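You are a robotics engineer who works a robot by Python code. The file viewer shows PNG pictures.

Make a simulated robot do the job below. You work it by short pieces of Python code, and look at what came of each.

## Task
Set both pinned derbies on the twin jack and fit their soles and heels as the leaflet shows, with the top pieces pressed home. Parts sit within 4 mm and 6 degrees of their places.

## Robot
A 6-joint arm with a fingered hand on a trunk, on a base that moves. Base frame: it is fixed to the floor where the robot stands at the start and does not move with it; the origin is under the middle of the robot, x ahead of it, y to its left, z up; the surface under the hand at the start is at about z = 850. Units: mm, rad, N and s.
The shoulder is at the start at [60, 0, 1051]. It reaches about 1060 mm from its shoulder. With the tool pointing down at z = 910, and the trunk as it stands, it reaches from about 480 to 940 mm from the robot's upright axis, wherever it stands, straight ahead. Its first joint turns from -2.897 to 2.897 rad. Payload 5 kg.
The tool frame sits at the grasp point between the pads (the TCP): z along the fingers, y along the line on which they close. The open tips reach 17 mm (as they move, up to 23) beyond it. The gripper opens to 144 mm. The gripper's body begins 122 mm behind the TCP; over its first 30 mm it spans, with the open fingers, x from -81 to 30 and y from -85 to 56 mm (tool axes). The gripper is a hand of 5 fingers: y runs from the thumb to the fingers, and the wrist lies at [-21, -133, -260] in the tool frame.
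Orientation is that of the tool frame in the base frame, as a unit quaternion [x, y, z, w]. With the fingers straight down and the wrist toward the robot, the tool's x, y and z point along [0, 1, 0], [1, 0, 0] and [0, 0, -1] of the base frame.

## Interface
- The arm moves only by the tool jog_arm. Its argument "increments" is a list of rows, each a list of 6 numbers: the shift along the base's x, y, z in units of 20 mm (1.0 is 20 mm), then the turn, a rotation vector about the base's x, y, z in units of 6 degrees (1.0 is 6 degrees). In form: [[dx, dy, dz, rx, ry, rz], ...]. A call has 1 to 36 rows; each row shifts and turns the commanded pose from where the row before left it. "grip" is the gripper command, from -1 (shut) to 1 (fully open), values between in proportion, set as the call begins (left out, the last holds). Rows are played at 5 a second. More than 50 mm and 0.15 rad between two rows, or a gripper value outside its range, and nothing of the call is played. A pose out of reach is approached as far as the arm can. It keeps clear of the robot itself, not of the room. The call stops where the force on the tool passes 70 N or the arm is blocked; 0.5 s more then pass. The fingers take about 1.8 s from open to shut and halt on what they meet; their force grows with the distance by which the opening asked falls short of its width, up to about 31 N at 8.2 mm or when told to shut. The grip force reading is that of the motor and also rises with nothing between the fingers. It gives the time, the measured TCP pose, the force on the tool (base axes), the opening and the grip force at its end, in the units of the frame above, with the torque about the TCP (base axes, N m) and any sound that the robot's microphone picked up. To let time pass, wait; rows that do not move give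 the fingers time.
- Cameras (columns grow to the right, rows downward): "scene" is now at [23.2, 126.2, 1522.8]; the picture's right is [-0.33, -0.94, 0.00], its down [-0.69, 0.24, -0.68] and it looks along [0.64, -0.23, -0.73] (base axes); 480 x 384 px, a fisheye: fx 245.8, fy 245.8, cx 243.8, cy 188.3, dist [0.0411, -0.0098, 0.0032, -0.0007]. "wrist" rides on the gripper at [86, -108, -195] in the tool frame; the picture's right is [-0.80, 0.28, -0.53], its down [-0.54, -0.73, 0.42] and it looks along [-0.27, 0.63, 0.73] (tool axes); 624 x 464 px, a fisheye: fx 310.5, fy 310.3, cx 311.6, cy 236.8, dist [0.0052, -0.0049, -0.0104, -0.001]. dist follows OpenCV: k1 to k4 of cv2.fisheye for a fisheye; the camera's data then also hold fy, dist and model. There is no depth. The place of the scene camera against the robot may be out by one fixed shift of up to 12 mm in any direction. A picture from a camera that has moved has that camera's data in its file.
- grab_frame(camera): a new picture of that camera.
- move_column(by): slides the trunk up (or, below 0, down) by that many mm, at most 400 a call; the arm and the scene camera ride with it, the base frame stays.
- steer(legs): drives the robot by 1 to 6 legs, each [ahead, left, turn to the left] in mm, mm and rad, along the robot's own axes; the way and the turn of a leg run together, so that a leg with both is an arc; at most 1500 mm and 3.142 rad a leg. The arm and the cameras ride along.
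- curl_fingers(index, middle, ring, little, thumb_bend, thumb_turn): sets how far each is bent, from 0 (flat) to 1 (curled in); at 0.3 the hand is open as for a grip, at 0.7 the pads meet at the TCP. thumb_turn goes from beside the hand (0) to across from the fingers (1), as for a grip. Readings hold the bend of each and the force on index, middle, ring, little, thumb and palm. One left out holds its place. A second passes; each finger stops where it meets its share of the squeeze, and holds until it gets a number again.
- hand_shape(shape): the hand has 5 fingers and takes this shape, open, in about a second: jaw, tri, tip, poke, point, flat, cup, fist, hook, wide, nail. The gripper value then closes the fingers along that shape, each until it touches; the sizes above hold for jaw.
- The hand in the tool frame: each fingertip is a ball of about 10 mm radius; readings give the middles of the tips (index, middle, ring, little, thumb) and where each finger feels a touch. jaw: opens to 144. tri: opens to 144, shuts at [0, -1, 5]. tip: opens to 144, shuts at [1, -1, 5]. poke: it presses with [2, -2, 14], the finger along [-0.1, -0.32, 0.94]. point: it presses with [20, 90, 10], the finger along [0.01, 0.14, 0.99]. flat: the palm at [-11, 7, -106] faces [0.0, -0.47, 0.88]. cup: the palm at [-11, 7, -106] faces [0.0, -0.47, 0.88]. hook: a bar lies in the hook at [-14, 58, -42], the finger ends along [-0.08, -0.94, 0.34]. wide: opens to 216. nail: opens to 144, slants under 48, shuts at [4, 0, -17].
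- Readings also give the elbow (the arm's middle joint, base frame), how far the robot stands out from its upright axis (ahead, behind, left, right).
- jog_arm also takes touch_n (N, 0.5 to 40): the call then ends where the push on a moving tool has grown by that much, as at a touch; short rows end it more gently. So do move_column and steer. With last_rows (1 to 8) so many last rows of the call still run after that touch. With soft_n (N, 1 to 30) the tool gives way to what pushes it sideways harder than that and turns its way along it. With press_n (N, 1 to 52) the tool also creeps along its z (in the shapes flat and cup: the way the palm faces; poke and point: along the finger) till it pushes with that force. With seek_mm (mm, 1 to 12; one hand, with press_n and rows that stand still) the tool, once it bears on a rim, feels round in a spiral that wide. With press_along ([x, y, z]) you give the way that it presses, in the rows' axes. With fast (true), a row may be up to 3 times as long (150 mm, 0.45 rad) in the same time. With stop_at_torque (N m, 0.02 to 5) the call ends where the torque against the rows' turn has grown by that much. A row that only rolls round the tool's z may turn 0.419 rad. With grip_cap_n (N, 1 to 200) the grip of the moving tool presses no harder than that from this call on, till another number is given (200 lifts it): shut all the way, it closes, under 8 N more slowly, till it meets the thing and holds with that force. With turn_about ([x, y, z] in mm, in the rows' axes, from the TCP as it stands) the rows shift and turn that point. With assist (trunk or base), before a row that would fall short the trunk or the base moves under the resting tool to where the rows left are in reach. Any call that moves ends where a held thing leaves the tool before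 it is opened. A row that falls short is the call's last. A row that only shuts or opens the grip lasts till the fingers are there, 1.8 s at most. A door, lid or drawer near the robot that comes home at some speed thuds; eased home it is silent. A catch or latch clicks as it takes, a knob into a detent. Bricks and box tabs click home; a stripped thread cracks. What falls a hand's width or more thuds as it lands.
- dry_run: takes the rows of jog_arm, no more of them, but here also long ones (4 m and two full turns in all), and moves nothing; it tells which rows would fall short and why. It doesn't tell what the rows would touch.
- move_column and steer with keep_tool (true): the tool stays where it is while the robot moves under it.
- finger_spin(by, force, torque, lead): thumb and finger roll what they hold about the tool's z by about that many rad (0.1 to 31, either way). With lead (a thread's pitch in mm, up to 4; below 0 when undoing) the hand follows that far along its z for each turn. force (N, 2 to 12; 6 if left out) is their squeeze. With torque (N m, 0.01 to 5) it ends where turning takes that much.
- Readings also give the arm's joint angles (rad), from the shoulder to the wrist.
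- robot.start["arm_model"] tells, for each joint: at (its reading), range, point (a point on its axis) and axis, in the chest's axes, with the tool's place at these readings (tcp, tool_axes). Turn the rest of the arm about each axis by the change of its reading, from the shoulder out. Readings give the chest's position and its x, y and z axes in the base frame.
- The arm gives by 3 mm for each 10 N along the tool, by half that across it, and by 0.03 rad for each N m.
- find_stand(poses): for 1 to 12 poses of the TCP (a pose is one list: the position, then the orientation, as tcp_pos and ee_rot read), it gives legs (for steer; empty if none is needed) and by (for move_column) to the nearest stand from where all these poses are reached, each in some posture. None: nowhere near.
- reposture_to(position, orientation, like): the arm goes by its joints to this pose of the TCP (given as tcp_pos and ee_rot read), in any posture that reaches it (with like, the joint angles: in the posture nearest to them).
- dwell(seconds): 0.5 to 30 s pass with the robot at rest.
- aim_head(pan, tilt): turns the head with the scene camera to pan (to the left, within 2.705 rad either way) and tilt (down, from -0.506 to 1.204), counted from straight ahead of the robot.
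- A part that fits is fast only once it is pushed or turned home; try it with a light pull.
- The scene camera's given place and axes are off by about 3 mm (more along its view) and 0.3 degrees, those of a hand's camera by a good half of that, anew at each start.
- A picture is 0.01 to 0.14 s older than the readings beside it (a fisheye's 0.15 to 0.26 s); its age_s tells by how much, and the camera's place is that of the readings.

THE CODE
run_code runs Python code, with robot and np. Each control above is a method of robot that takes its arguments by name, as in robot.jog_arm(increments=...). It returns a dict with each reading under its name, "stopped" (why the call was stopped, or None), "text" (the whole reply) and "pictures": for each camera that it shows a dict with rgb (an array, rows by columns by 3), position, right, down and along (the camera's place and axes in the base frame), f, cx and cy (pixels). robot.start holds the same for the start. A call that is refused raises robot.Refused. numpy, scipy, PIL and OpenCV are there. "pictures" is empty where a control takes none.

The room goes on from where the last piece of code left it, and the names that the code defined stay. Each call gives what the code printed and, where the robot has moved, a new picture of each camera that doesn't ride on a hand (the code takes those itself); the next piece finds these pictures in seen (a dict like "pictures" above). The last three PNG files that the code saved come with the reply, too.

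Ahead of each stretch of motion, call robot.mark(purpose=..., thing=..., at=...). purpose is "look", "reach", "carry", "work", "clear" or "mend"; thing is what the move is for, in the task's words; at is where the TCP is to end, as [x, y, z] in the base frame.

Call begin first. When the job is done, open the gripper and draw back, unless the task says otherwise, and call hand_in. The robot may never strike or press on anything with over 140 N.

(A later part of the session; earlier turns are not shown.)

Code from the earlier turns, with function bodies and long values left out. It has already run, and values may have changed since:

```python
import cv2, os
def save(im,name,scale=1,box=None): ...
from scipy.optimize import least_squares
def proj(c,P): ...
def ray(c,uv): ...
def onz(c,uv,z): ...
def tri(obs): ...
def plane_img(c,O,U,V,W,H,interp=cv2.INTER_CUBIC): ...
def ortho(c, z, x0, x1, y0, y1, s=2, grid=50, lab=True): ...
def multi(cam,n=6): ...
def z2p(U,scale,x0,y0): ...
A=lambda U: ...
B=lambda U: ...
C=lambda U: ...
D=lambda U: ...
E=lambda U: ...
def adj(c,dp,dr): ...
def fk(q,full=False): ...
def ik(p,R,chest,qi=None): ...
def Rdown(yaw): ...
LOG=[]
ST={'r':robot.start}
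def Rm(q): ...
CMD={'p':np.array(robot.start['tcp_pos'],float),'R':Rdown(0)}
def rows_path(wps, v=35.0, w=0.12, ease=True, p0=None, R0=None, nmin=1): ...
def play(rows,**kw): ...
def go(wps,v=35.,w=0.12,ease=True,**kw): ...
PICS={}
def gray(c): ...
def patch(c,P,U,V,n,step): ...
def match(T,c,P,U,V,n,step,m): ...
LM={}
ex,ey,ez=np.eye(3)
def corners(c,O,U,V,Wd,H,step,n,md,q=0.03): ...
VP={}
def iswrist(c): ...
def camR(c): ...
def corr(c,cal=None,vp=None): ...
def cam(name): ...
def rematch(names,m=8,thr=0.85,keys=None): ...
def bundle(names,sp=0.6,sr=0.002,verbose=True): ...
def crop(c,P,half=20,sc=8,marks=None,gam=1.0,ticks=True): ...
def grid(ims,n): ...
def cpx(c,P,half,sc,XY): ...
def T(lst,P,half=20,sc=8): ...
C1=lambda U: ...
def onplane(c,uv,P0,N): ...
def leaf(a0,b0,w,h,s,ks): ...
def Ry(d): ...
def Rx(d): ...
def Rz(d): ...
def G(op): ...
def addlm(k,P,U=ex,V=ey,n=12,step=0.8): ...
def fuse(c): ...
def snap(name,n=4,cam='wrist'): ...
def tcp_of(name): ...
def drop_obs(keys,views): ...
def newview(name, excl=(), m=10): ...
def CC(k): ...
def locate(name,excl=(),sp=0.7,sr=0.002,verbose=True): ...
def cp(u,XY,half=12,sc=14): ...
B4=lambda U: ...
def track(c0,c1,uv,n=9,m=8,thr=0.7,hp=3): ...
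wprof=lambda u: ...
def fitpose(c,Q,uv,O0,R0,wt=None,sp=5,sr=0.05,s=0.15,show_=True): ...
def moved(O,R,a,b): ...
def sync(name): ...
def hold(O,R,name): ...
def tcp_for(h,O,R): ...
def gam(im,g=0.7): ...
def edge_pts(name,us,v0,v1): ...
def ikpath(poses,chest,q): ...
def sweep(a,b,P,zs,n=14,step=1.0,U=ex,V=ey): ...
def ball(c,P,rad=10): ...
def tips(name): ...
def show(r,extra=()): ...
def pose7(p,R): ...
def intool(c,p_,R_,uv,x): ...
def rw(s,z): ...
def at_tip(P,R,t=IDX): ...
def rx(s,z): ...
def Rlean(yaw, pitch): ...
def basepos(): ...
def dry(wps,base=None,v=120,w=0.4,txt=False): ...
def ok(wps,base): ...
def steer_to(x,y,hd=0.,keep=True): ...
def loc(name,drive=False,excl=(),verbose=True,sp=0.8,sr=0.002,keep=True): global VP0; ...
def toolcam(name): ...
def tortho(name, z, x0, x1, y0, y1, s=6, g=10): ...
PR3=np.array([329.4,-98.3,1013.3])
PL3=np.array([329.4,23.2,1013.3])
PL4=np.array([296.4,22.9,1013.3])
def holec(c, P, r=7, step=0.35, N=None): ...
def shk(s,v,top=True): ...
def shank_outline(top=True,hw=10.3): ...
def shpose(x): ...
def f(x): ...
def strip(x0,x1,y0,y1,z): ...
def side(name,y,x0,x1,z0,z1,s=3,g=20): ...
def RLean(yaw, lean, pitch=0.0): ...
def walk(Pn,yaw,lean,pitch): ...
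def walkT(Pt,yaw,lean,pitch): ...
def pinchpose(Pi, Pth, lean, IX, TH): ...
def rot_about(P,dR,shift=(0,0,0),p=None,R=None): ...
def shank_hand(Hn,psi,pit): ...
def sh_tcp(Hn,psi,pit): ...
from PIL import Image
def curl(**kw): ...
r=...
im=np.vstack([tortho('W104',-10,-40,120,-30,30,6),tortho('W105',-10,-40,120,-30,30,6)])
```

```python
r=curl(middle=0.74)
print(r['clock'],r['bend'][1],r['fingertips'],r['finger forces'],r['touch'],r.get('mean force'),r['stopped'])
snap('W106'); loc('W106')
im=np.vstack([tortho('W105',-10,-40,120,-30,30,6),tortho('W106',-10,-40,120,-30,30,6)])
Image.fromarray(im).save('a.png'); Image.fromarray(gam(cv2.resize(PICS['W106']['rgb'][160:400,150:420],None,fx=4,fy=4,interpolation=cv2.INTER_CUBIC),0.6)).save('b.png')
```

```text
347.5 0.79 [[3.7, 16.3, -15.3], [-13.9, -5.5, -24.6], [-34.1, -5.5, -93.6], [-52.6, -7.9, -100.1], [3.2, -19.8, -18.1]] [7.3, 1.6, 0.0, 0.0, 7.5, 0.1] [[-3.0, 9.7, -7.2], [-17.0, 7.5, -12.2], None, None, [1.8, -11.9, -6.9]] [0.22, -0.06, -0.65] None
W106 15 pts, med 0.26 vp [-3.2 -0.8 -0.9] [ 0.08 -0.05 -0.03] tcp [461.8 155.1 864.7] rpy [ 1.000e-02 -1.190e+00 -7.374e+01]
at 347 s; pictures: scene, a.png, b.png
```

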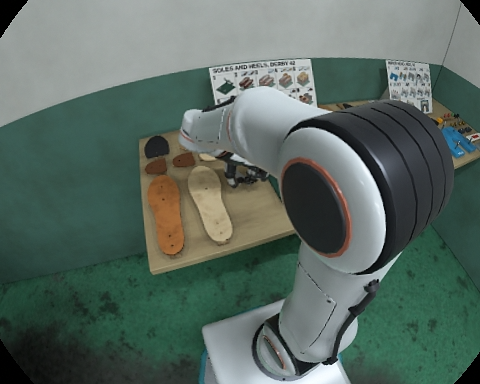

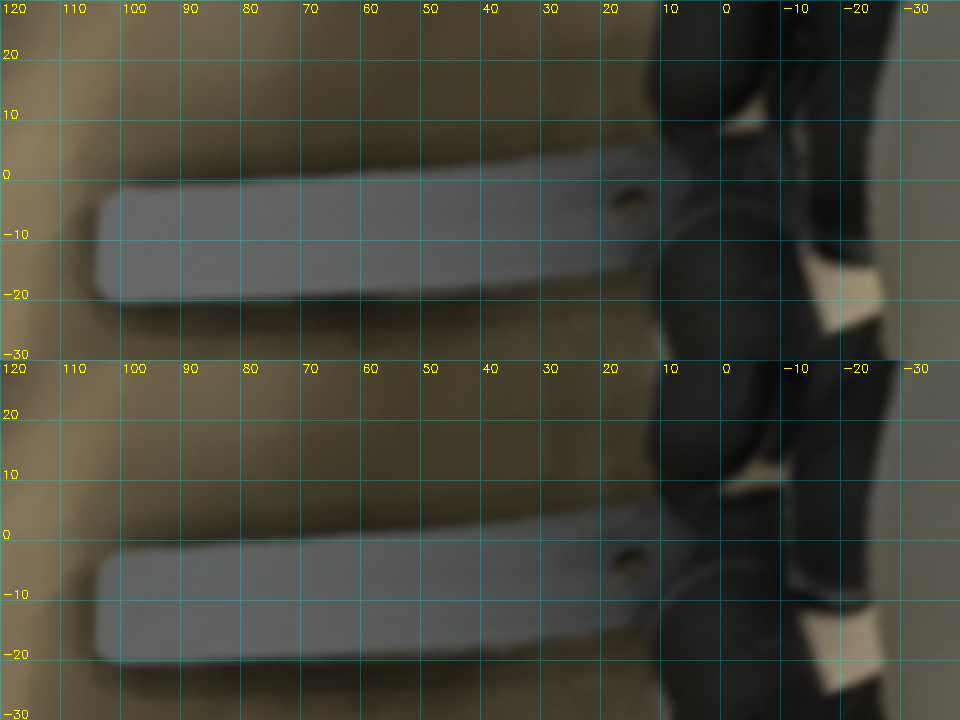

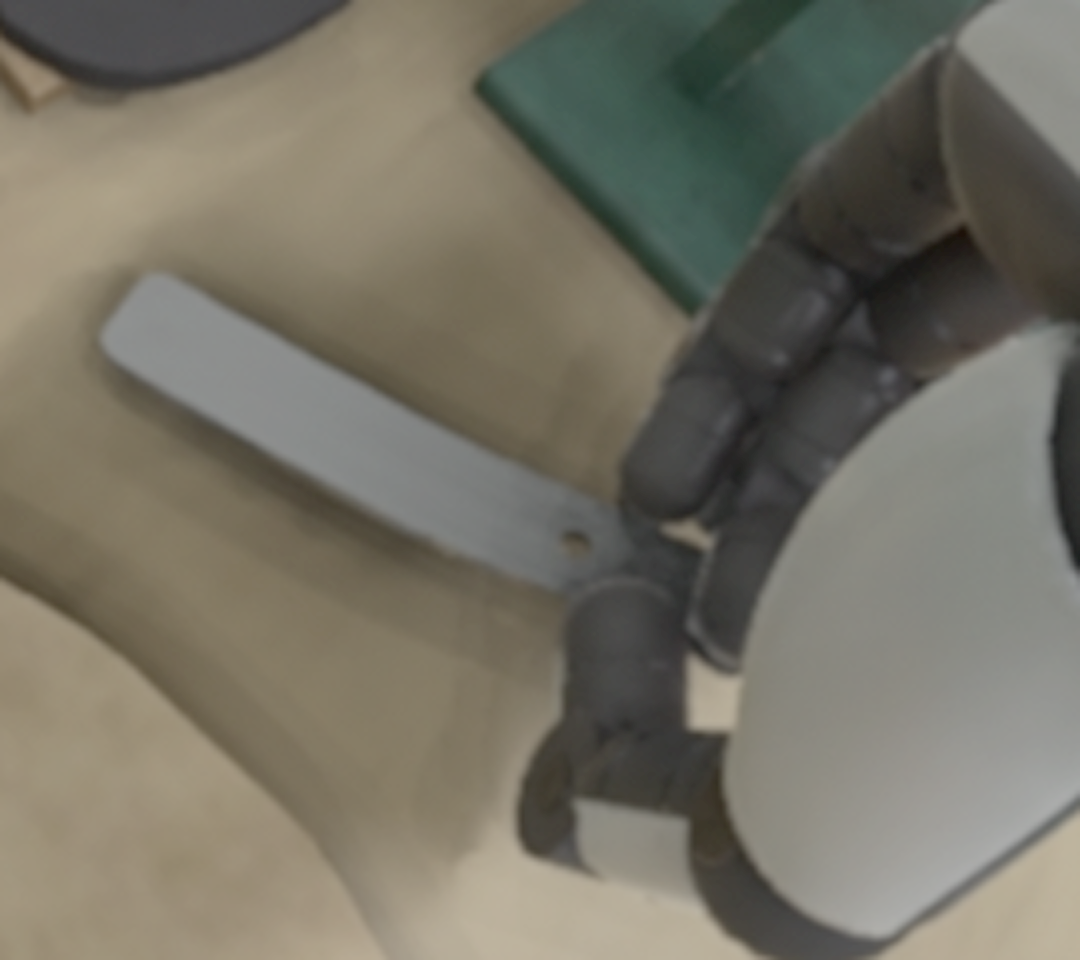

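```python
robot.mark(purpose='carry',thing='left shank',at=[313,23,1030])
r=play([[0,0,.2,0,0,0]]*5+[[0,0,0,0,0,0]]*2); show(r,['fingertips','touch','finger forces','mean force'])
snap('W107'); loc('W107')
im=np.vstack([tortho('W106',-10,-40,120,-30,30,6),tortho('W107',-10,-40,120,-30,30,6)])
Image.fromarray(im).save('a.png'); Image.fromarray(gam(cv2.resize(PICS['W107']['rgb'][160:400,150:420],None,fx=4,fy=4,interpolation=cv2.INTER_CUBIC),0.6)).save('b.png')
```

```text
tcp_pos: [464.8, 154.1, 886.9] | wrist_force: [0.7, 0.0, -0.7] | torque: [-0.01, 0.06, -0.01] | opening: 21.2 | grasp_force: 7.7 | fingertips: [[3.7, 16.3, -15.3], [-13.7, -3.4, -24.3], [-34.1, -5.5, -93.6], [-52.6, -7.9, -100.1], [2.6, -18.5, -18.8]] | touch: [[-2.3, 9.8, -6.8], [-19.0, 10.1, -11.9], None, None, [3.0, -12.0, -7.8]] | finger forces: [7.3, 1.6, 0.1, 0.0, 7.1, 0.1] | mean force: [0.09, -0.11, -0.41]
W107 15 pts, med 0.24 vp [-3.4 -0.3 -1.6] [-0.02 -0.02  0.09] tcp [462.3 154.5 884.9] rpy [ 5.000e-02 -1.150e+00 -7.373e+01]
at 349 s; pictures: scene, a.png, b.png
```

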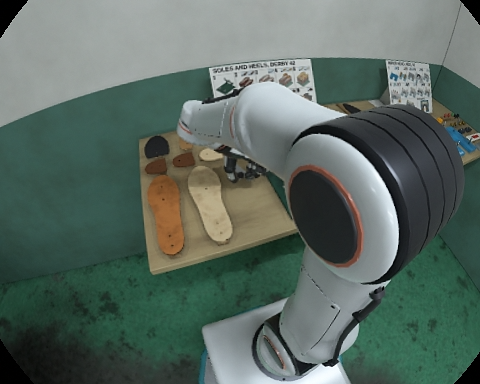

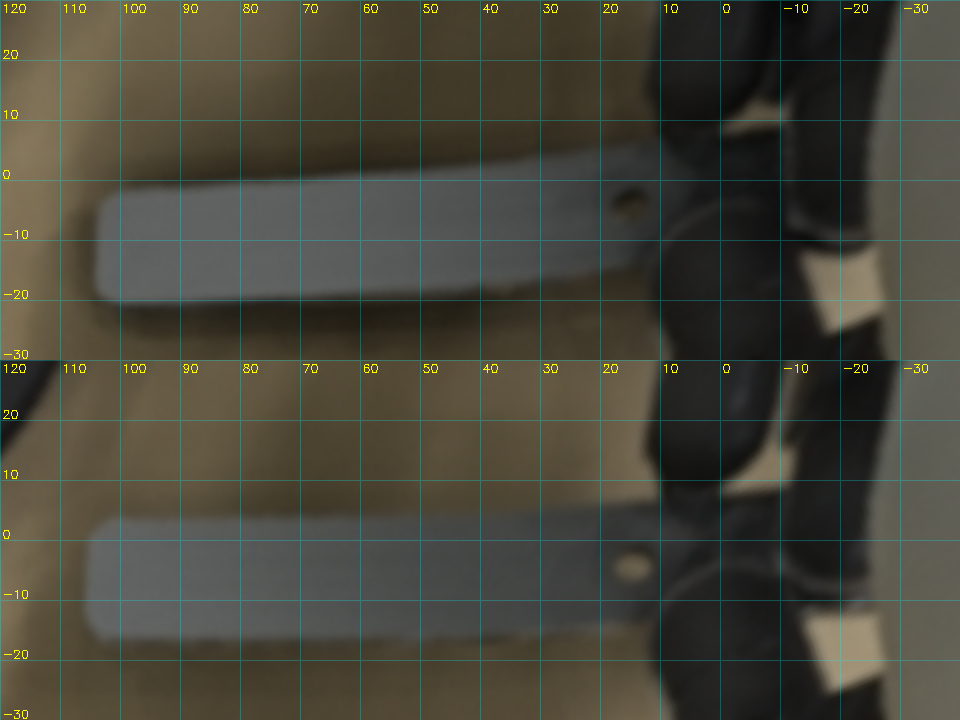

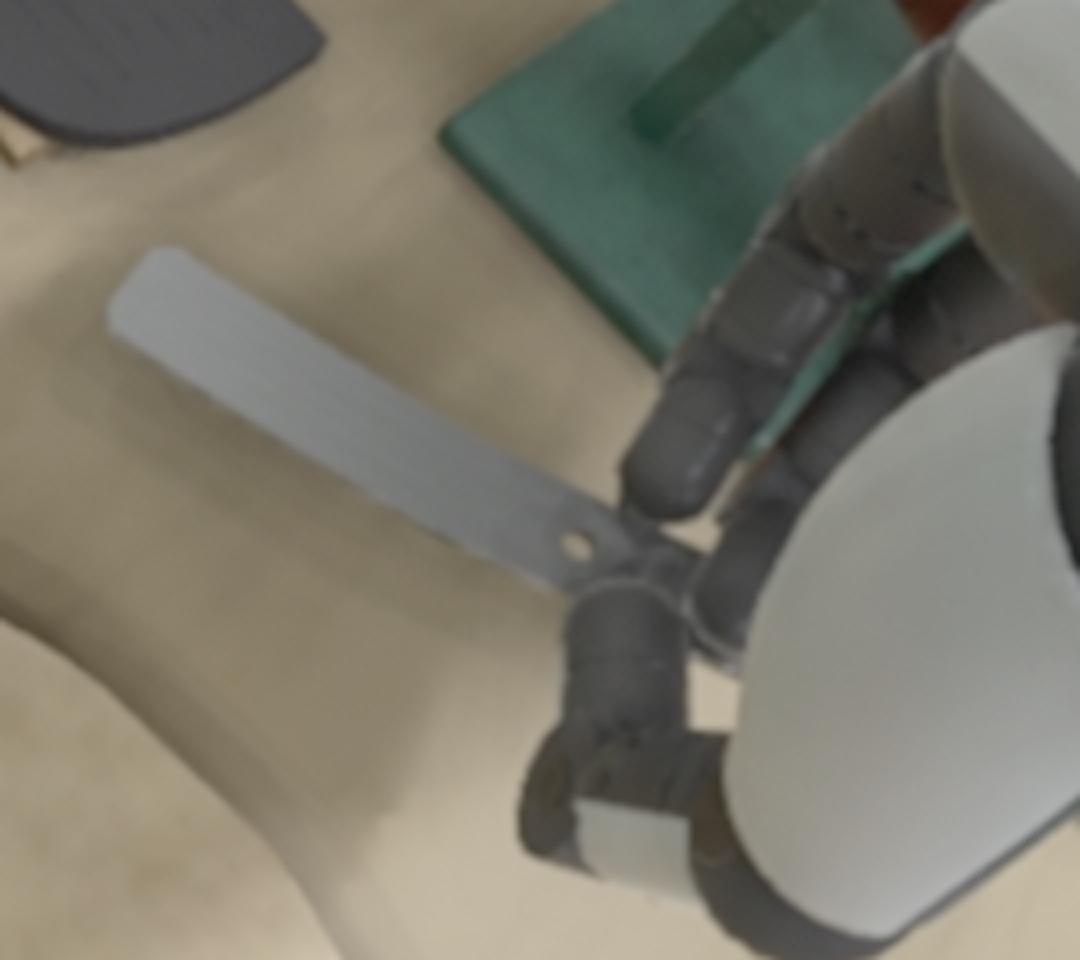

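```python
snap('W108',n=6); loc('W108')
print(ST['r']['bend'])
r=robot.dwell(seconds=0.5); ST['r']=r; show(r,['bend','fingertips','touch','finger forces','mean force'])
snap('W109',n=6); loc('W109')
im=np.vstack([tortho(k,-10,-40,120,-25,20,7) for k in ['W107','W108','W109']])
Image.fromarray(gam(im,0.7)).save('a.png')
```

```text
W108 15 pts, med 0.24 vp [-3.4 -0.3 -1.6] [-0.02 -0.04  0.09] tcp [462.3 154.5 884.9] rpy [ 7.000e-02 -1.160e+00 -7.372e+01]
[0.73, 0.79, 1.0, 1.0, 0.51, 1.0]
tcp_pos: [464.9, 154.1, 886.9] | wrist_force: [0.0, -0.1, -0.2] | torque: [-0.05, 0.0, 0.02] | opening: 21.2 | grasp_force: 7.9 | bend: [0.73, 0.79, 1.0, 1.0, 0.51, 1.0] | fingertips: [[3.7, 16.3, -15.3], [-13.7, -3.4, -24.3], [-34.1, -5.5, -93.6], [-52.6, -7.9, -100.1], [2.6, -18.5, -18.8]] | touch: [[-2.1, 10.2, -6.7], [-18.7, 10.1, -12.4], None, None, [3.2, -12.0, -7.7]] | finger forces: [7.3, 1.5, 0.0, 0.0, 7.0, 0.0] | mean force: [0.18, -0.16, -0.72]
W109 15 pts, med 0.27 vp [-3.4 -0.3 -1.2] [-0.03 -0.05  0.09] tcp [462.4 154.5 885.3] rpy [  0.09  -1.16 -73.73]
at 350 s; pictures: scene, a.png
```

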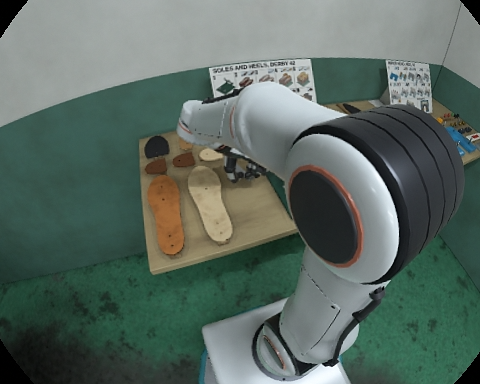

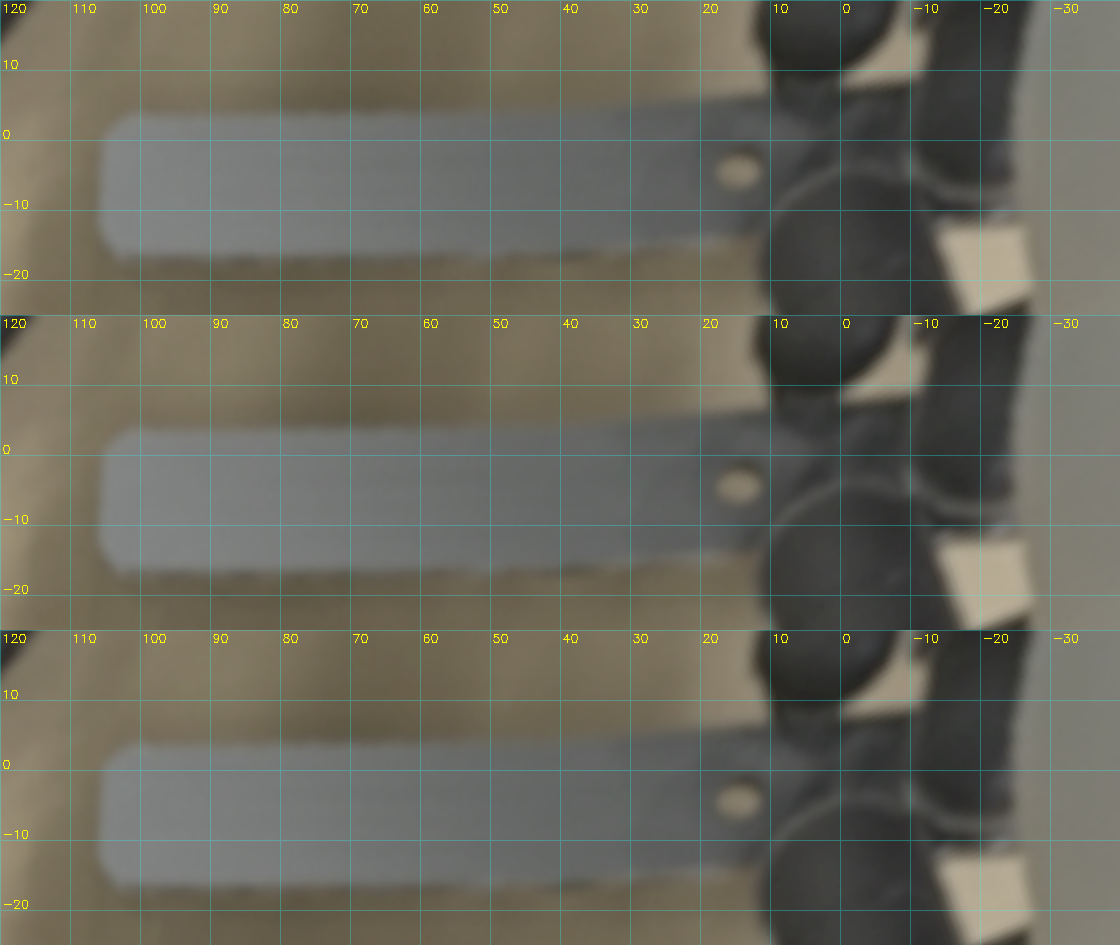

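```python
sync('W109')
print(PL3,PL4)
HF=np.array([12.3,-1.8,-3.8])   # front hole, underside, tool frame
Rp=RLean(-89.5,8,1.2)
print(Rp@ex)
tgt=np.array([PL3[0],PL3[1],1013.3])-Rp@HF
print(tgt)
wps=[((450,150,985),RLean(-78,3,1.2)),((420,125,1040),RLean(-83,6,1.2)),(tgt+[25,35,35],Rp)]
print(dry(wps+[(tgt,Rp),(tgt-[0,0,35],RLean(-89.5,0,1.2))]))
r=go(wps,v=20,w=0.06); show(r,['fingertips','touch','finger forces'])
snap('W110'); loc('W110')
im=np.vstack([tortho(k,-10,-40,120,-25,20,7) for k in ['W109','W110']])
Image.fromarray(gam(im,0.7)).save('a.png'); save(PICS['W110'],'b.png',2)
```

```text
[ 329.4   23.2 1013.3] [ 296.4   22.9 1013.3]
[ 0.9902558   0.0057271  -0.13914258]
[ 316.70740808   21.24660116 1011.2869567 ]
every row is in reach
tcp_pos: [345.1, 58.0, 1045.6] | wrist_force: [-0.1, -1.1, -0.5] | torque: [0.01, 0.03, 0.0] | opening: 21.1 | grasp_force: 7.5 | fingertips: [[3.7, 16.3, -15.3], [-14.0, -2.9, -23.2], [-34.1, -5.5, -93.6], [-52.6, -7.9, -100.1], [2.6, -18.5, -18.8]] | touch: [[-1.4, 9.7, -6.8], [-19.2, 9.7, -11.9], None, None, [2.6, -11.7, -9.1]] | finger forces: [7.1, 1.2, 0.0, 0.1, 7.6, 0.0]
W110 14 pts, med 0.34 vp [-3.8 -2.9 -1.8] [-0.21 -0.09  0.14] tcp [ 341.6   55.5 1044.3] rpy [ -7.99  -1.52 -89.4 ]
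at 354 s; pictures: scene, a.png, b.png
```

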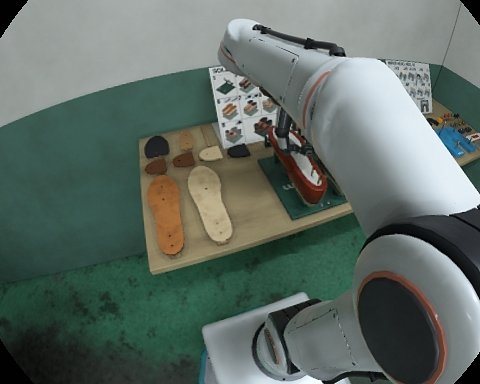

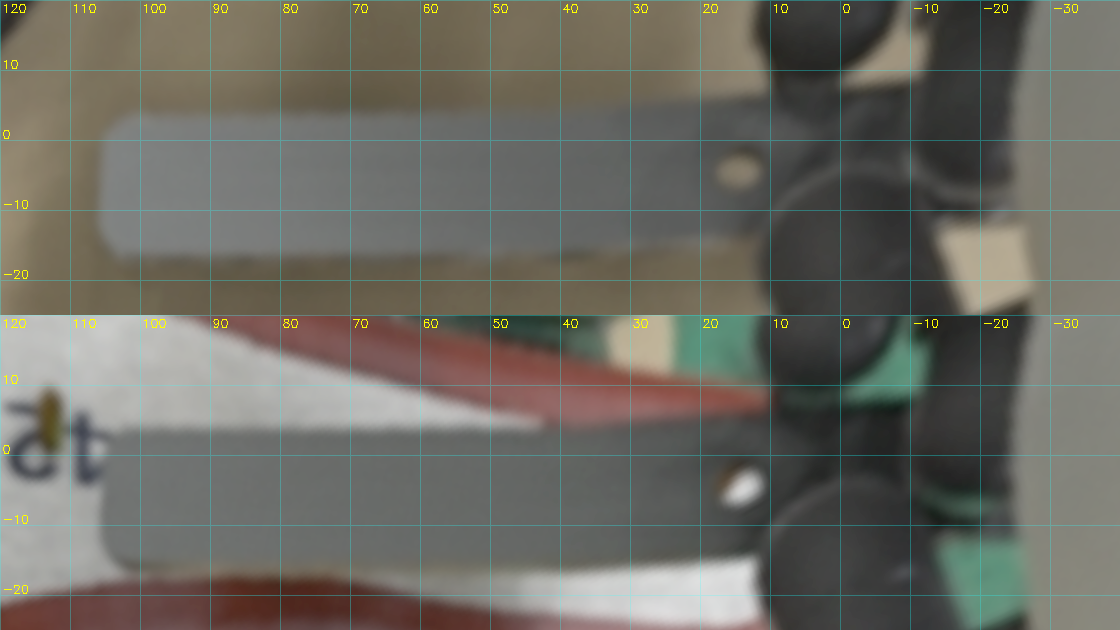

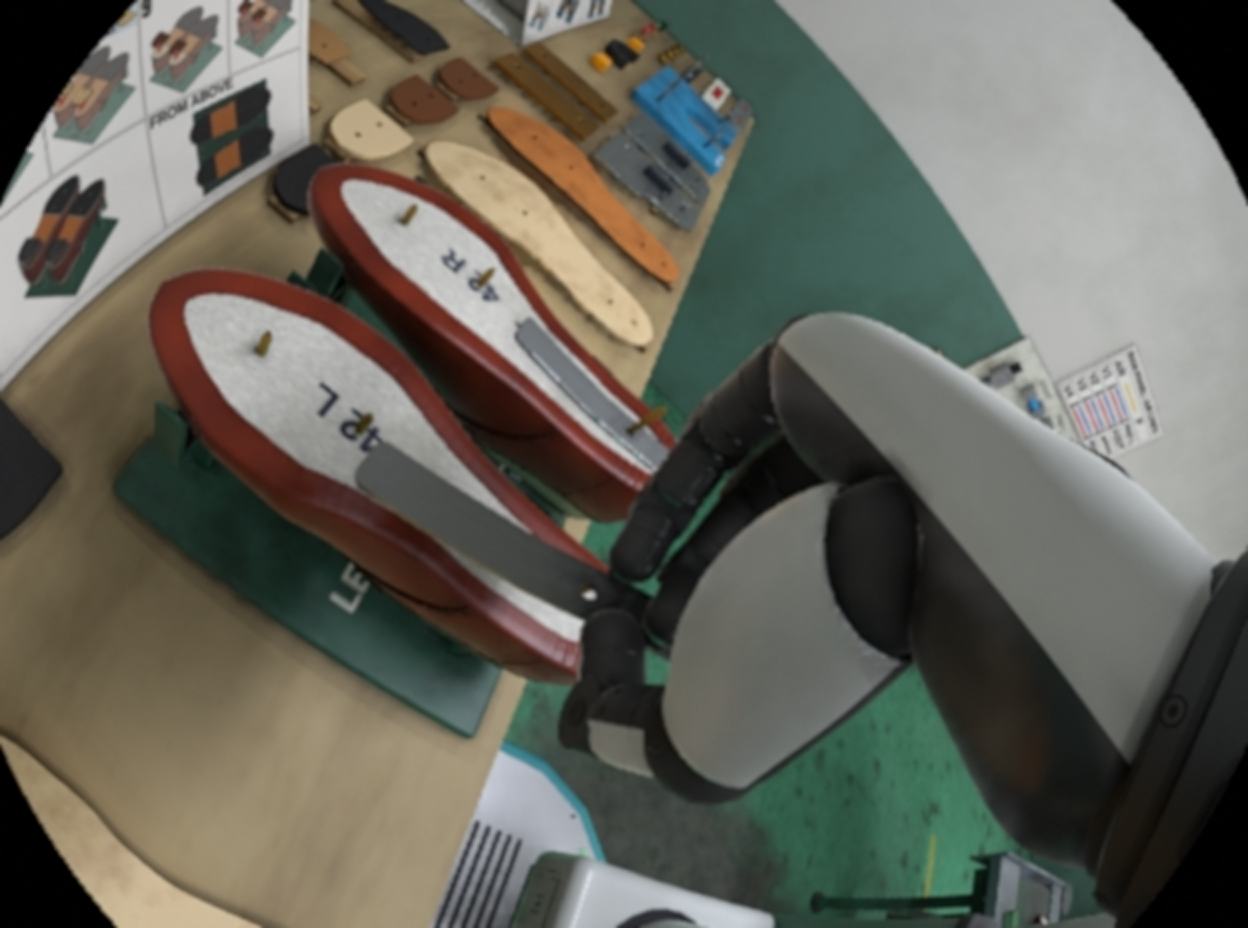

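```python
guess={'L2':(457,24,1003),'L1':(514,24,1001),'R2':(457,-98,1003),'R1':(514,-98,1001)}
names=['W60','W61','W62','W66','W110']
rowsI=[]
for k,P in guess.items():
    rowsI.append(np.hstack([crop(cam(n),np.array(P)-[0,0,5],14,9,marks=[(P,(255,0,0))]) for n in names]))
Image.fromarray(np.vstack(rowsI)).save('a.png')
```

```text
at 354 s; pictures: a.png
```

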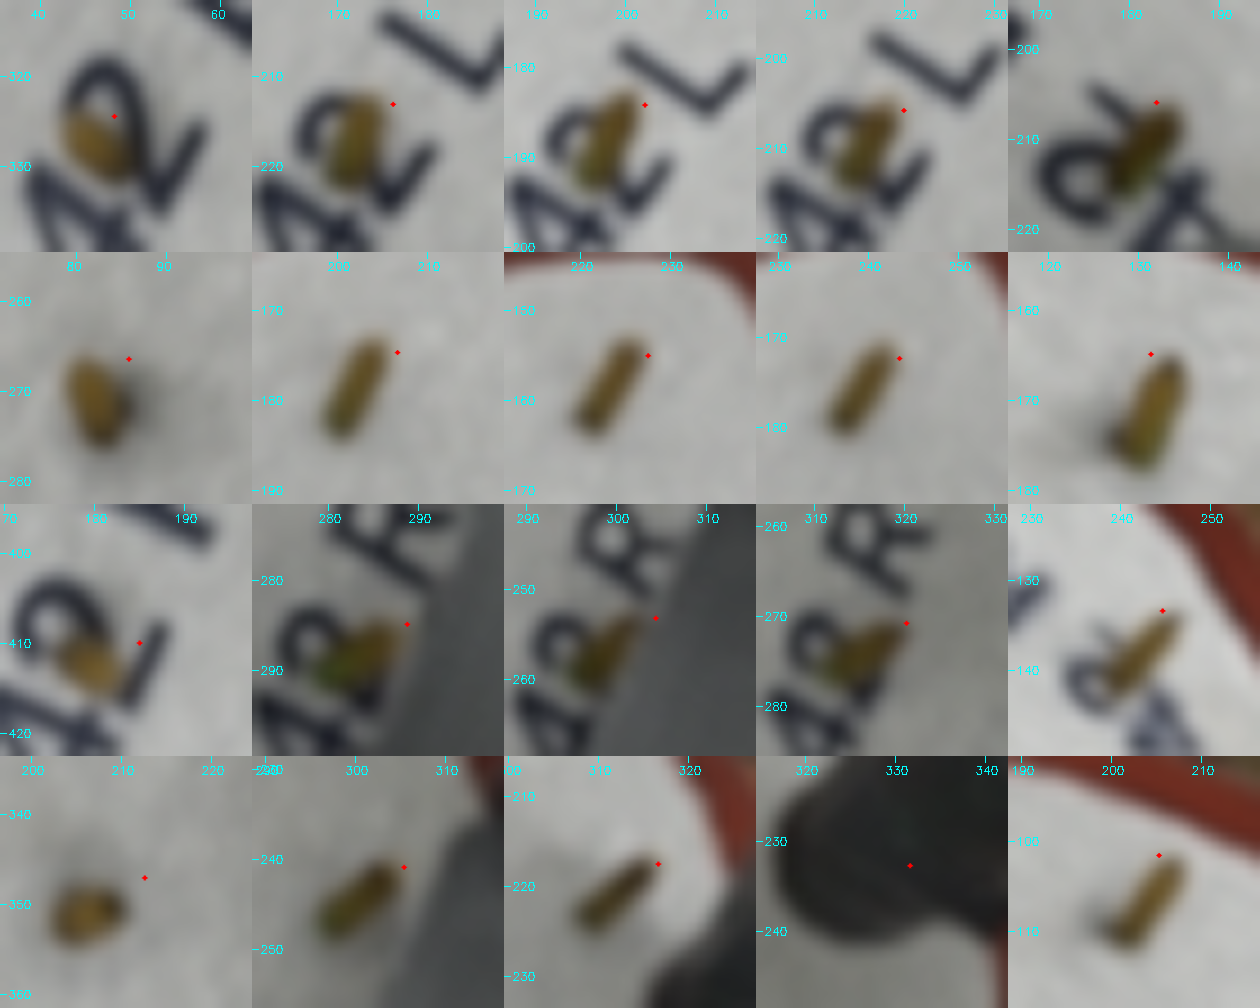

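```python
obsP={'L2':([('W60',(80,127)),('W61',(365,112)),('W62',(624,110)),('W66',(884,117)),('W110',(1165,120))],[('W60',(118,165)),('W61',(347,172)),('W62',(596,172)),('W66',(855,175)),('W110',(1127,180))]),
'L1':([('W60',(85,375)),('W61',(373,355)),('W62',(629,356)),('W66',(880,360)),('W110',(1170,372))],[('W60',(103,432)),('W61',(341,424)),('W62',(590,421)),('W66',(845,421)),('W110',(1141,455))]),
'R2':([('W60',(103,680)),('W61',(390,638)),('W66',(890,638)),('W110',(1168,625))],[('W60',(75,655)),('W61',(333,672)),('W62',(585,675)),('W66',(835,675)),('W110',(1118,682))]),
'R1':([('W60',(108,908)),('W61',(381,880)),('W62',(642,870)),('W110',(1173,872))],[('W60',(70,925)),('W61',(333,922)),('W62',(588,917)),('W110',(1128,935))])}
PINS={}
for k,(t_,b_) in obsP.items():
    c0=np.array(guess[k])-[0,0,5]
    for nm,o in (('tip',t_),('base',b_)):
        P,e=T(o,c0,14,9); P2,e2=T(o[:-1],c0,14,9)
        PINS[k+nm]=P
        print(k,nm,P,[x.tolist() for x in e],'| without W110',P2,(proj(cam('W110'),P2)-cpx(cam('W110'),c0,14,9,o[-1][1])).round(1))
save(crop(cam('W110'),PR3-[0,0,15],24,14,marks=[(PR3,(255,0,0)),(PR3-[0,0,32],(255,0,0))]),'a.png')
```

```text
L2 tip [ 454.6   25.5 1003.5] [[0.7, 0.1], [0.3, -0.2], [-0.1, -0.3], [-0.1, -0.2], [0.5, 0.8]] | without W110 [ 454.1   25.5 1003.9] [1.1 0.9]
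L2 base [454.3  25.1 991.7] [[0.2, -0.9], [0.3, -0.1], [-0.3, 0.4], [-0.3, -0.1], [0.7, 0.0]] | without W110 [453.6  24.8 992.9] [ 2.  -0.3]
L1 tip [ 510.2   25.6 1002.9] [[0.5, -0.1], [-0.0, -0.0], [-0.0, -0.3], [0.1, -0.0], [0.3, 0.6]] | without W110 [ 509.8   25.6 1003.2] [0.8 0.7]
L1 base [510.1  25.6 989.9] [[0.2, -0.9], [0.0, -0.1], [-0.1, 0.3], [-0.4, 0.2], [0.6, -0.2]] | without W110 [509.1  25.3 991.2] [ 1.9 -0.5]
R2 tip [ 453.9  -96.5 1003.3] [[0.8, -1.5], [-0.3, 0.2], [0.1, -0.2], [1.0, 0.7]] | without W110 [ 452.7  -95.9 1005.2] [2.5 0.7]
R2 base [454.1 -96.4 991.1] [[1.4, -0.4], [-0.0, -0.0], [-0.4, -0.1], [-0.2, -0.5], [0.7, 0.7]] | without W110 [453.2 -96.  992.4] [1.8 0.7]
R1 tip [ 510.2  -95.9 1001.9] [[0.2, -0.6], [0.3, -0.1], [-0.1, 0.1], [0.3, 0.5]] | without W110 [ 509.5  -95.7 1002.4] [0.9 0.7]
R1 base [510.  -95.8 990. ] [[0.8, -1.0], [-0.3, -0.2], [0.0, 0.1], [0.7, 0.6]] | without W110 [508.6 -95.4 991.6] [2.1 0.6]
at 354 s; pictures: a.png
```

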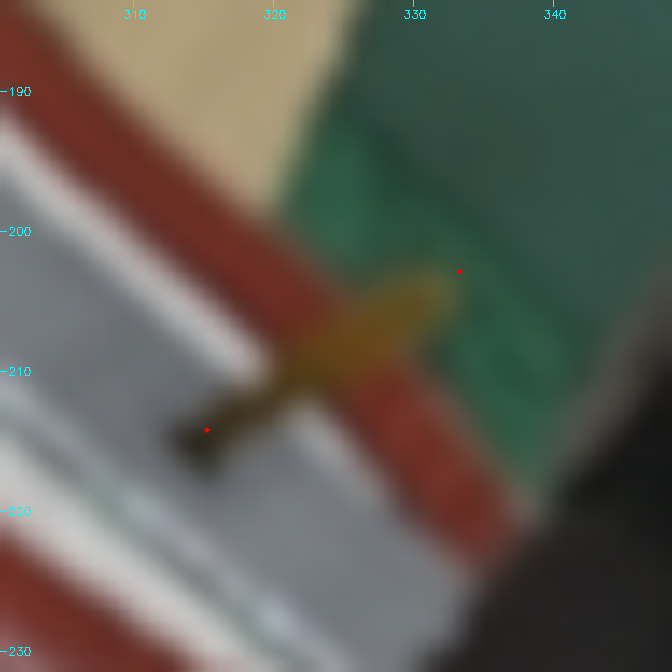

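```python
sync('W110')
r=go([(tgt+[0,0,14],Rp),(tgt+[0,0,7],Rp)],v=14,w=0.06); show(r,['fingertips','touch','finger forces'])
snap('W111',n=6); loc('W111')
p_,R_=tcp_of('W111'); print('hole',(p_+R_@HF).round(1))
c=cam('W111')
im=crop(c,PL3-[0,0,12],36,12,marks=[(PL3,(255,0,0)),(np.array([PL3,PL3-[0,0,35]]),(255,0,0),'l'),(np.array([PL4,PL4-[0,0,35]]),(255,0,0),'l'),(p_+R_@HF,(0,255,0))],gam=0.7)
Image.fromarray(im).save('a.png'); save(PICS['W111'],'b.png',2)
```

```text
tcp_pos: [318.8, 23.8, 1019.5] | wrist_force: [0.2, 0.5, -0.3] | torque: [-0.05, 0.06, 0.0] | opening: 21.1 | grasp_force: 7.6 | fingertips: [[3.7, 16.3, -15.3], [-14.0, -2.9, -23.2], [-34.1, -5.5, -93.6], [-52.6, -7.9, -100.1], [2.6, -18.5, -18.8]] | touch: [[-2.0, 10.3, -7.0], [-18.7, 9.7, -11.8], None, None, [1.5, -11.8, -8.6]] | finger forces: [7.0, 1.1, 0.1, 0.0, 7.8, 0.1]
W111 11 pts, med 0.34 vp [-3.6  0.3  1. ] [-0.03 -0.15 -0.05] tcp [ 316.1   24.6 1020.4] rpy [ -7.86  -0.91 -89.62]
hole [ 328.8   26.5 1022.5]
at 355 s; pictures: scene, a.png, b.png
```

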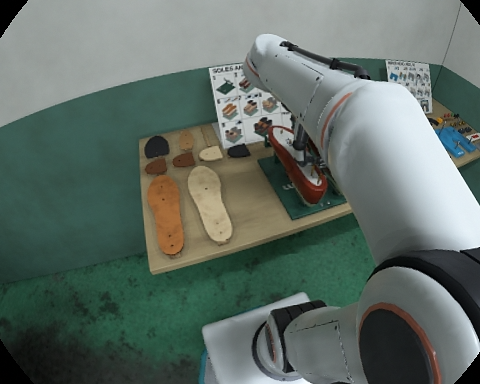

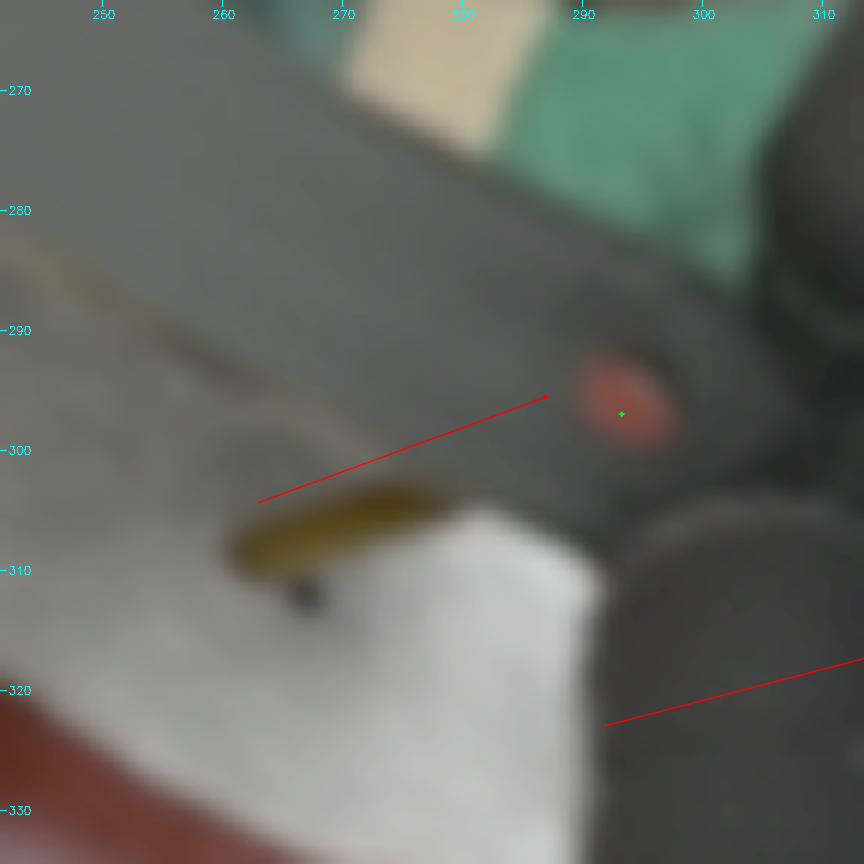

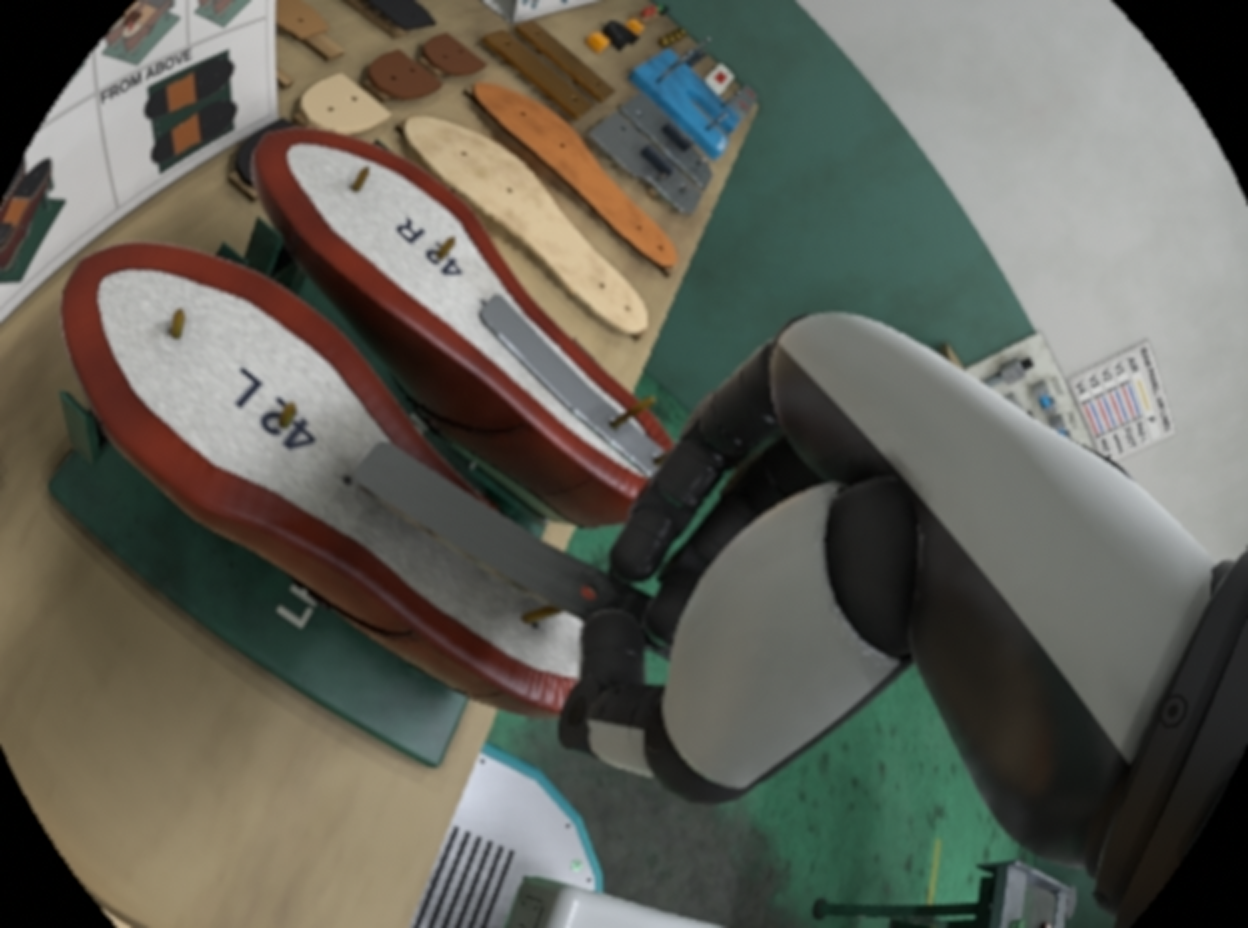

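```python
c=cam('W111')
ims=[crop(c,PINS[k+'tip']-[0,0,5],14,9,marks=[(PINS[k+'tip'],(255,0,0)),(PINS[k+'base'],(0,255,0))]) for k in ['L2','L1','R2','R1']]
ims.append(crop(c,PR3-[0,0,17],14,9,marks=[(PR3,(255,0,0)),(PR3-[0,0,32],(0,255,0))]))
r1=np.hstack(ims)
names=['W60','W61','W62','W63','W66']
r2=np.hstack([crop(cam(n),PL3-[0,0,17],18,7,marks=[(PL3,(255,0,0)),(PL3-[0,0,35],(0,255,0))]) for n in names])
r3=np.hstack([crop(cam(n),PL4-[0,0,17],18,7,marks=[(PL4,(255,0,0)),(PL4-[0,0,35],(0,255,0))]) for n in names])
r4=np.hstack([crop(cam(n),PR3-[0,0,17],18,7,marks=[(PR3,(255,0,0)),(PR3-[0,0,35],(0,255,0))]) for n in names])
Image.fromarray(np.vstack([r1,r2,r3,r4])).save('a.png')
```

```text
at 355 s; pictures: a.png
```

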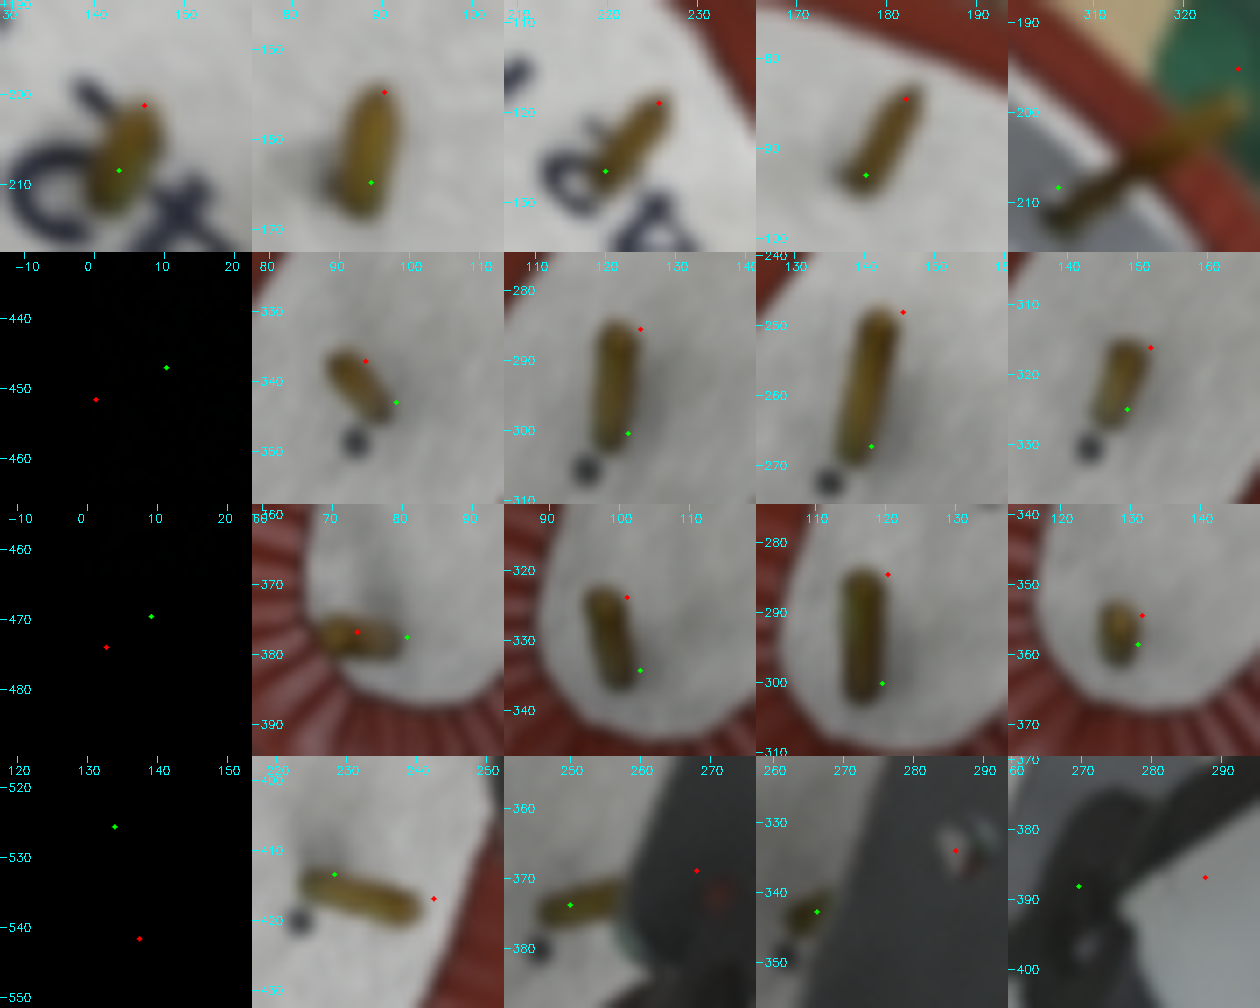

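```python
def OB(n,P,half,sc,xy): return (cam(n),cpx(cam(n),P,half,sc,xy))
c3=PL3-[0,0,17]; c4=PL4-[0,0,17]; cr=PR3-[0,0,17]
def tt(nm,obs):
    P,e=tri(obs); print(nm,P.round(1),[x.tolist() for x in e]); return P
nn=['W61','W62','W63','W66']
o=[OB(n,c3,18,7,xy) for n,xy in zip(nn,[(345,368),(618,338),(879,325),(1127,357)])]; L3t=tt('L3 tip',o)
o=[OB(n,c3,18,7,xy) for n,xy in zip(nn,[(378,410),(610,440),(853,450),(1110,416)])]; tt('L3 base',o); L3b=tt('L3 base+',o+[OB('W111',PL3-[0,0,12],36,12,(255,553))])
o=[OB(n,c3,18,7,xy) for n,xy in zip(nn,[(356,444),(587,470),(830,483),(1090,449)])]; tt('tack',o); TK=tt('tack+',o+[OB('W111',PL3-[0,0,12],36,12,(305,595))])
o=[OB(n,c4,18,7,xy) for n,xy in zip(nn,[(335,635),(603,603),(863,585),(1118,617)])]; L4t=tt('L4 tip',o)
o=[OB(n,c4,18,7,xy) for n,xy in zip(nn,[(388,642),(620,675),(862,688),(1118,653)])]; L4b=tt('L4 base',o)
R3t=tt('R3 tip',[OB('W61',cr,18,7,(405,909)),OB('W111',cr,14,9,(1228,108)),OB('W110',PR3-[0,0,15],24,14,(425,295))])
R3b=tt('R3 base',[OB('W61',cr,18,7,(315,884)),OB('W62',cr,18,7,(552,912)),OB('W63',cr,18,7,(802,920))])
print(onz(cam('W111'),cpx(cam('W111'),PL3-[0,0,12],36,12,(255,553)),L3b[2]))
for k in ['L2','L1','R2','R1']: print(k,proj(cam('W111'),PINS[k+'tip']).round(1))
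```

```text
L3 tip [ 327.7   24.9 1011.3] [[0.1, 0.0], [-0.1, 0.2], [-0.1, -0.2], [0.1, -0.1]]
L3 base [327.3  24.5 979.1] [[-0.0, -0.0], [-0.0, -0.1], [0.0, 0.1], [0.0, 0.1]]
L3 base+ [327.7  25.  976.7] [[-0.0, -0.4], [-0.3, 0.0], [-0.4, 0.5], [-0.4, -0.1], [0.0, -1.1]]
tack [322.5  24.7 979.3] [[0.1, 0.0], [-0.0, 0.2], [-0.1, -0.2], [0.0, 0.0]]
tack+ [322.9  25.3 976.5] [[0.1, -0.5], [-0.4, 0.4], [-0.7, 0.3], [-0.5, -0.2], [-0.0, -1.4]]
L4 tip [ 294.8   24.9 1011.5] [[0.3, -0.2], [-0.1, 0.1], [-0.2, -0.4], [-0.0, 0.5]]
L4 base [294.4  24.5 978.7] [[0.0, 0.2], [-0.0, 0.1], [-0.1, 0.0], [0.1, -0.3]]
R3 tip [ 327.6  -97.7 1008.9] [[0.5, -0.2], [-0.8, -1.0], [0.8, 1.2]]
R3 base [327.2 -96.4 979. ] [[0.1, 0.0], [0.1, 0.1], [-0.3, -0.2]]
[327.31278263  25.88741676 976.70599846]
L2 [145.6 201.2]
L1 [ 90.2 154.8]
R2 [225.7 119. ]
R1 [182.2  84.5]
at 355 s; pictures: none, as the robot has not moved
```

```python
PIN={'L4':np.array([294.6,24.7,1011.4]),'L3':np.array([327.5,24.7,1011.4]),'R3':np.array([327.3,-96.5,1011.4]),'R4':np.array([294.4,-96.6,1011.4])}
for k,(t_,b_) in obsP.items():
    c0=np.array(guess[k])-[0,0,5]
    PIN[k]=T(t_[:-1],c0,14,9)[0]; PIN[k+'b']=T(b_[:-1],c0,14,9)[0]
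PIN['R2']=np.array([453.8,-96.0,1003.7]); PIN['R2b']=np.array([453.4,-96.0,992.4])
PIN['L3b']=np.array([327.3,24.6,979.1]); PIN['tack']=np.array([322.5,24.7,979.3])
print(PIN)
def locp(name,keys,uvs,wfar=0.3,verbose=True):
    v0=VP[name].copy(); ks=[k for k,l in LM.items() if name in l['obs'] and len(l['obs'])>=3]
    Pf=np.array([LM[k]['P'] for k in ks]).reshape(-1,3); uf=np.array([LM[k]['obs'][name] for k in ks]).reshape(-1,2)
    Pn=np.array([PIN[k] if isinstance(k,str) else k for k in keys]); un=np.array(uvs); sc=np.r_[[3.]*3,[0.003]*3]
    def f(x):
        c=corr(PICS[name],vp=v0+x*sc)
        e=np.r_[((proj(c,Pn)-un)/0.5).ravel(),((proj(c,Pf)-uf)*wfar/0.3).ravel() if len(ks) else []]
        return np.r_[np.sign(e)*np.sqrt(2*(np.sqrt(1+e**2)-1)),x]
    s=least_squares(f,np.zeros(6)); VP[name]=v0+s.x*sc
    if verbose:
        p_,R_=tcp_of(name)
        print(name,'shift',(s.x*sc)[:3].round(1),np.degrees((s.x*sc)[3:]).round(2),'res',(proj(cam(name),Pn)-un).round(1).tolist(),'tcp',p_.round(1))
c=cam('W111')
keys=[];uvs=[]
for k,t_,b_ in [('L2',(140,120),(108,195)),('L1',(378,105),(362,200)),('R2',(655,108),(602,182)),('R1',(910,100),(862,182))]:
    keys+=[k,k+'b']; uvs+=[cpx(c,PINS[k+'tip']-[0,0,5],14,9,t_),cpx(c,PINS[k+'tip']-[0,0,5],14,9,b_)]
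keys+=['R3','L3b','tack']; uvs+=[cpx(c,cr,14,9,(1228,108)),cpx(c,PL3-[0,0,12],36,12,(255,553)),cpx(c,PL3-[0,0,12],36,12,(305,595))]
locp('W111',keys,uvs)
p_,R_=tcp_of('W111'); print('hole',(p_+R_@HF).round(1), 'reading',ST['r']['tcp_pos'])
print(onz(cam('W111'),uvs[-2],979.1),onz(cam('W111'),uvs[-1],979.3))
```

```text
{'L4': array([ 294.6,   24.7, 1011.4]), 'L3': array([ 327.5,   24.7, 1011.4]), 'R3': array([ 327.3,  -96.5, 1011.4]), 'R4': array([ 294.4,  -96.6, 1011.4]), 'L2': array([ 454.1,   25.5, 1003.9]), 'L2b': array([453.6,  24.8, 992.9]), 'L1': array([ 509.8,   25.6, 1003.2]), 'L1b': array([509.1,  25.3, 991.2]), 'R2': array([ 453.8,  -96. , 1003.7]), 'R2b': array([453.4, -96. , 992.4]), 'R1': array([ 509.5,  -95.7, 1002.4]), 'R1b': array([508.6, -95.4, 991.6]), 'L3b': array([327.3,  24.6, 979.1]), 'tack': array([322.5,  24.7, 979.3])}
W111 shift [-0.2 -2.   1. ] [0.14 0.16 0.08] res [[-0.8, 0.4], [0.7, -1.5], [-0.7, 0.2], [0.5, -0.9], [-0.7, 0.5], [0.2, -0.4], [-1.0, 0.8], [0.6, -0.2], [-0.2, 0.3], [0.3, 0.1], [0.6, -0.5]] tcp [ 315.9   22.6 1021.4]
hole [ 328.6   24.6 1023.5] reading [318.8, 23.8, 1019.5]
[327.59169897  24.72138573 979.1       ] [322.81732005  25.40626221 979.3       ]
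at 355 s; pictures: none, as the robot has not moved
```

```python
sync('W111')
r=go([(CMD['p']+[-1.1,0.2,-10.0],CMD['R'])],v=3.4,touch_n=2); show(r,['fingertips','touch','finger forces'])
snap('W112',n=6); loc('W112')
p_,R_=tcp_of('W112'); print('hole',(p_+R_@HF).round(1))
c=cam('W112')
im=crop(c,p_+R_@HF+[3,3,-8],30,14,marks=[(np.array([PIN['L3'],PIN['L3b']]),(255,0,0),'l'),(PIN['tack'],(255,0,0)),(p_+R_@HF,(0,255,0))],gam=0.7)
Image.fromarray(im).save('a.png')
```

```text
tcp_pos: [317.6, 23.4, 1010.9] | wrist_force: [1.2, 0.4, -1.1] | torque: [0.02, 0.0, 0.02] | opening: 21.1 | grasp_force: 7.5 | fingertips: [[3.7, 16.3, -15.3], [-14.0, -2.9, -23.2], [-34.1, -5.5, -93.6], [-52.6, -7.9, -100.1], [2.6, -18.5, -18.8]] | touch: [[-2.1, 10.3, -6.5], [-19.6, 10.4, -12.2], None, None, [1.4, -12.5, -8.9]] | finger forces: [7.0, 1.2, 0.0, 0.0, 7.9, 0.0]
W112 8 pts, med 0.22 vp [-2.2 -2.6 -0.9] [-0.17  0.02  0.17] tcp [ 316.5   21.8 1009.9] rpy [ -7.92  -1.08 -89.37]
hole [ 329.2   23.8 1011.9]
at 357 s; pictures: scene, a.png
```

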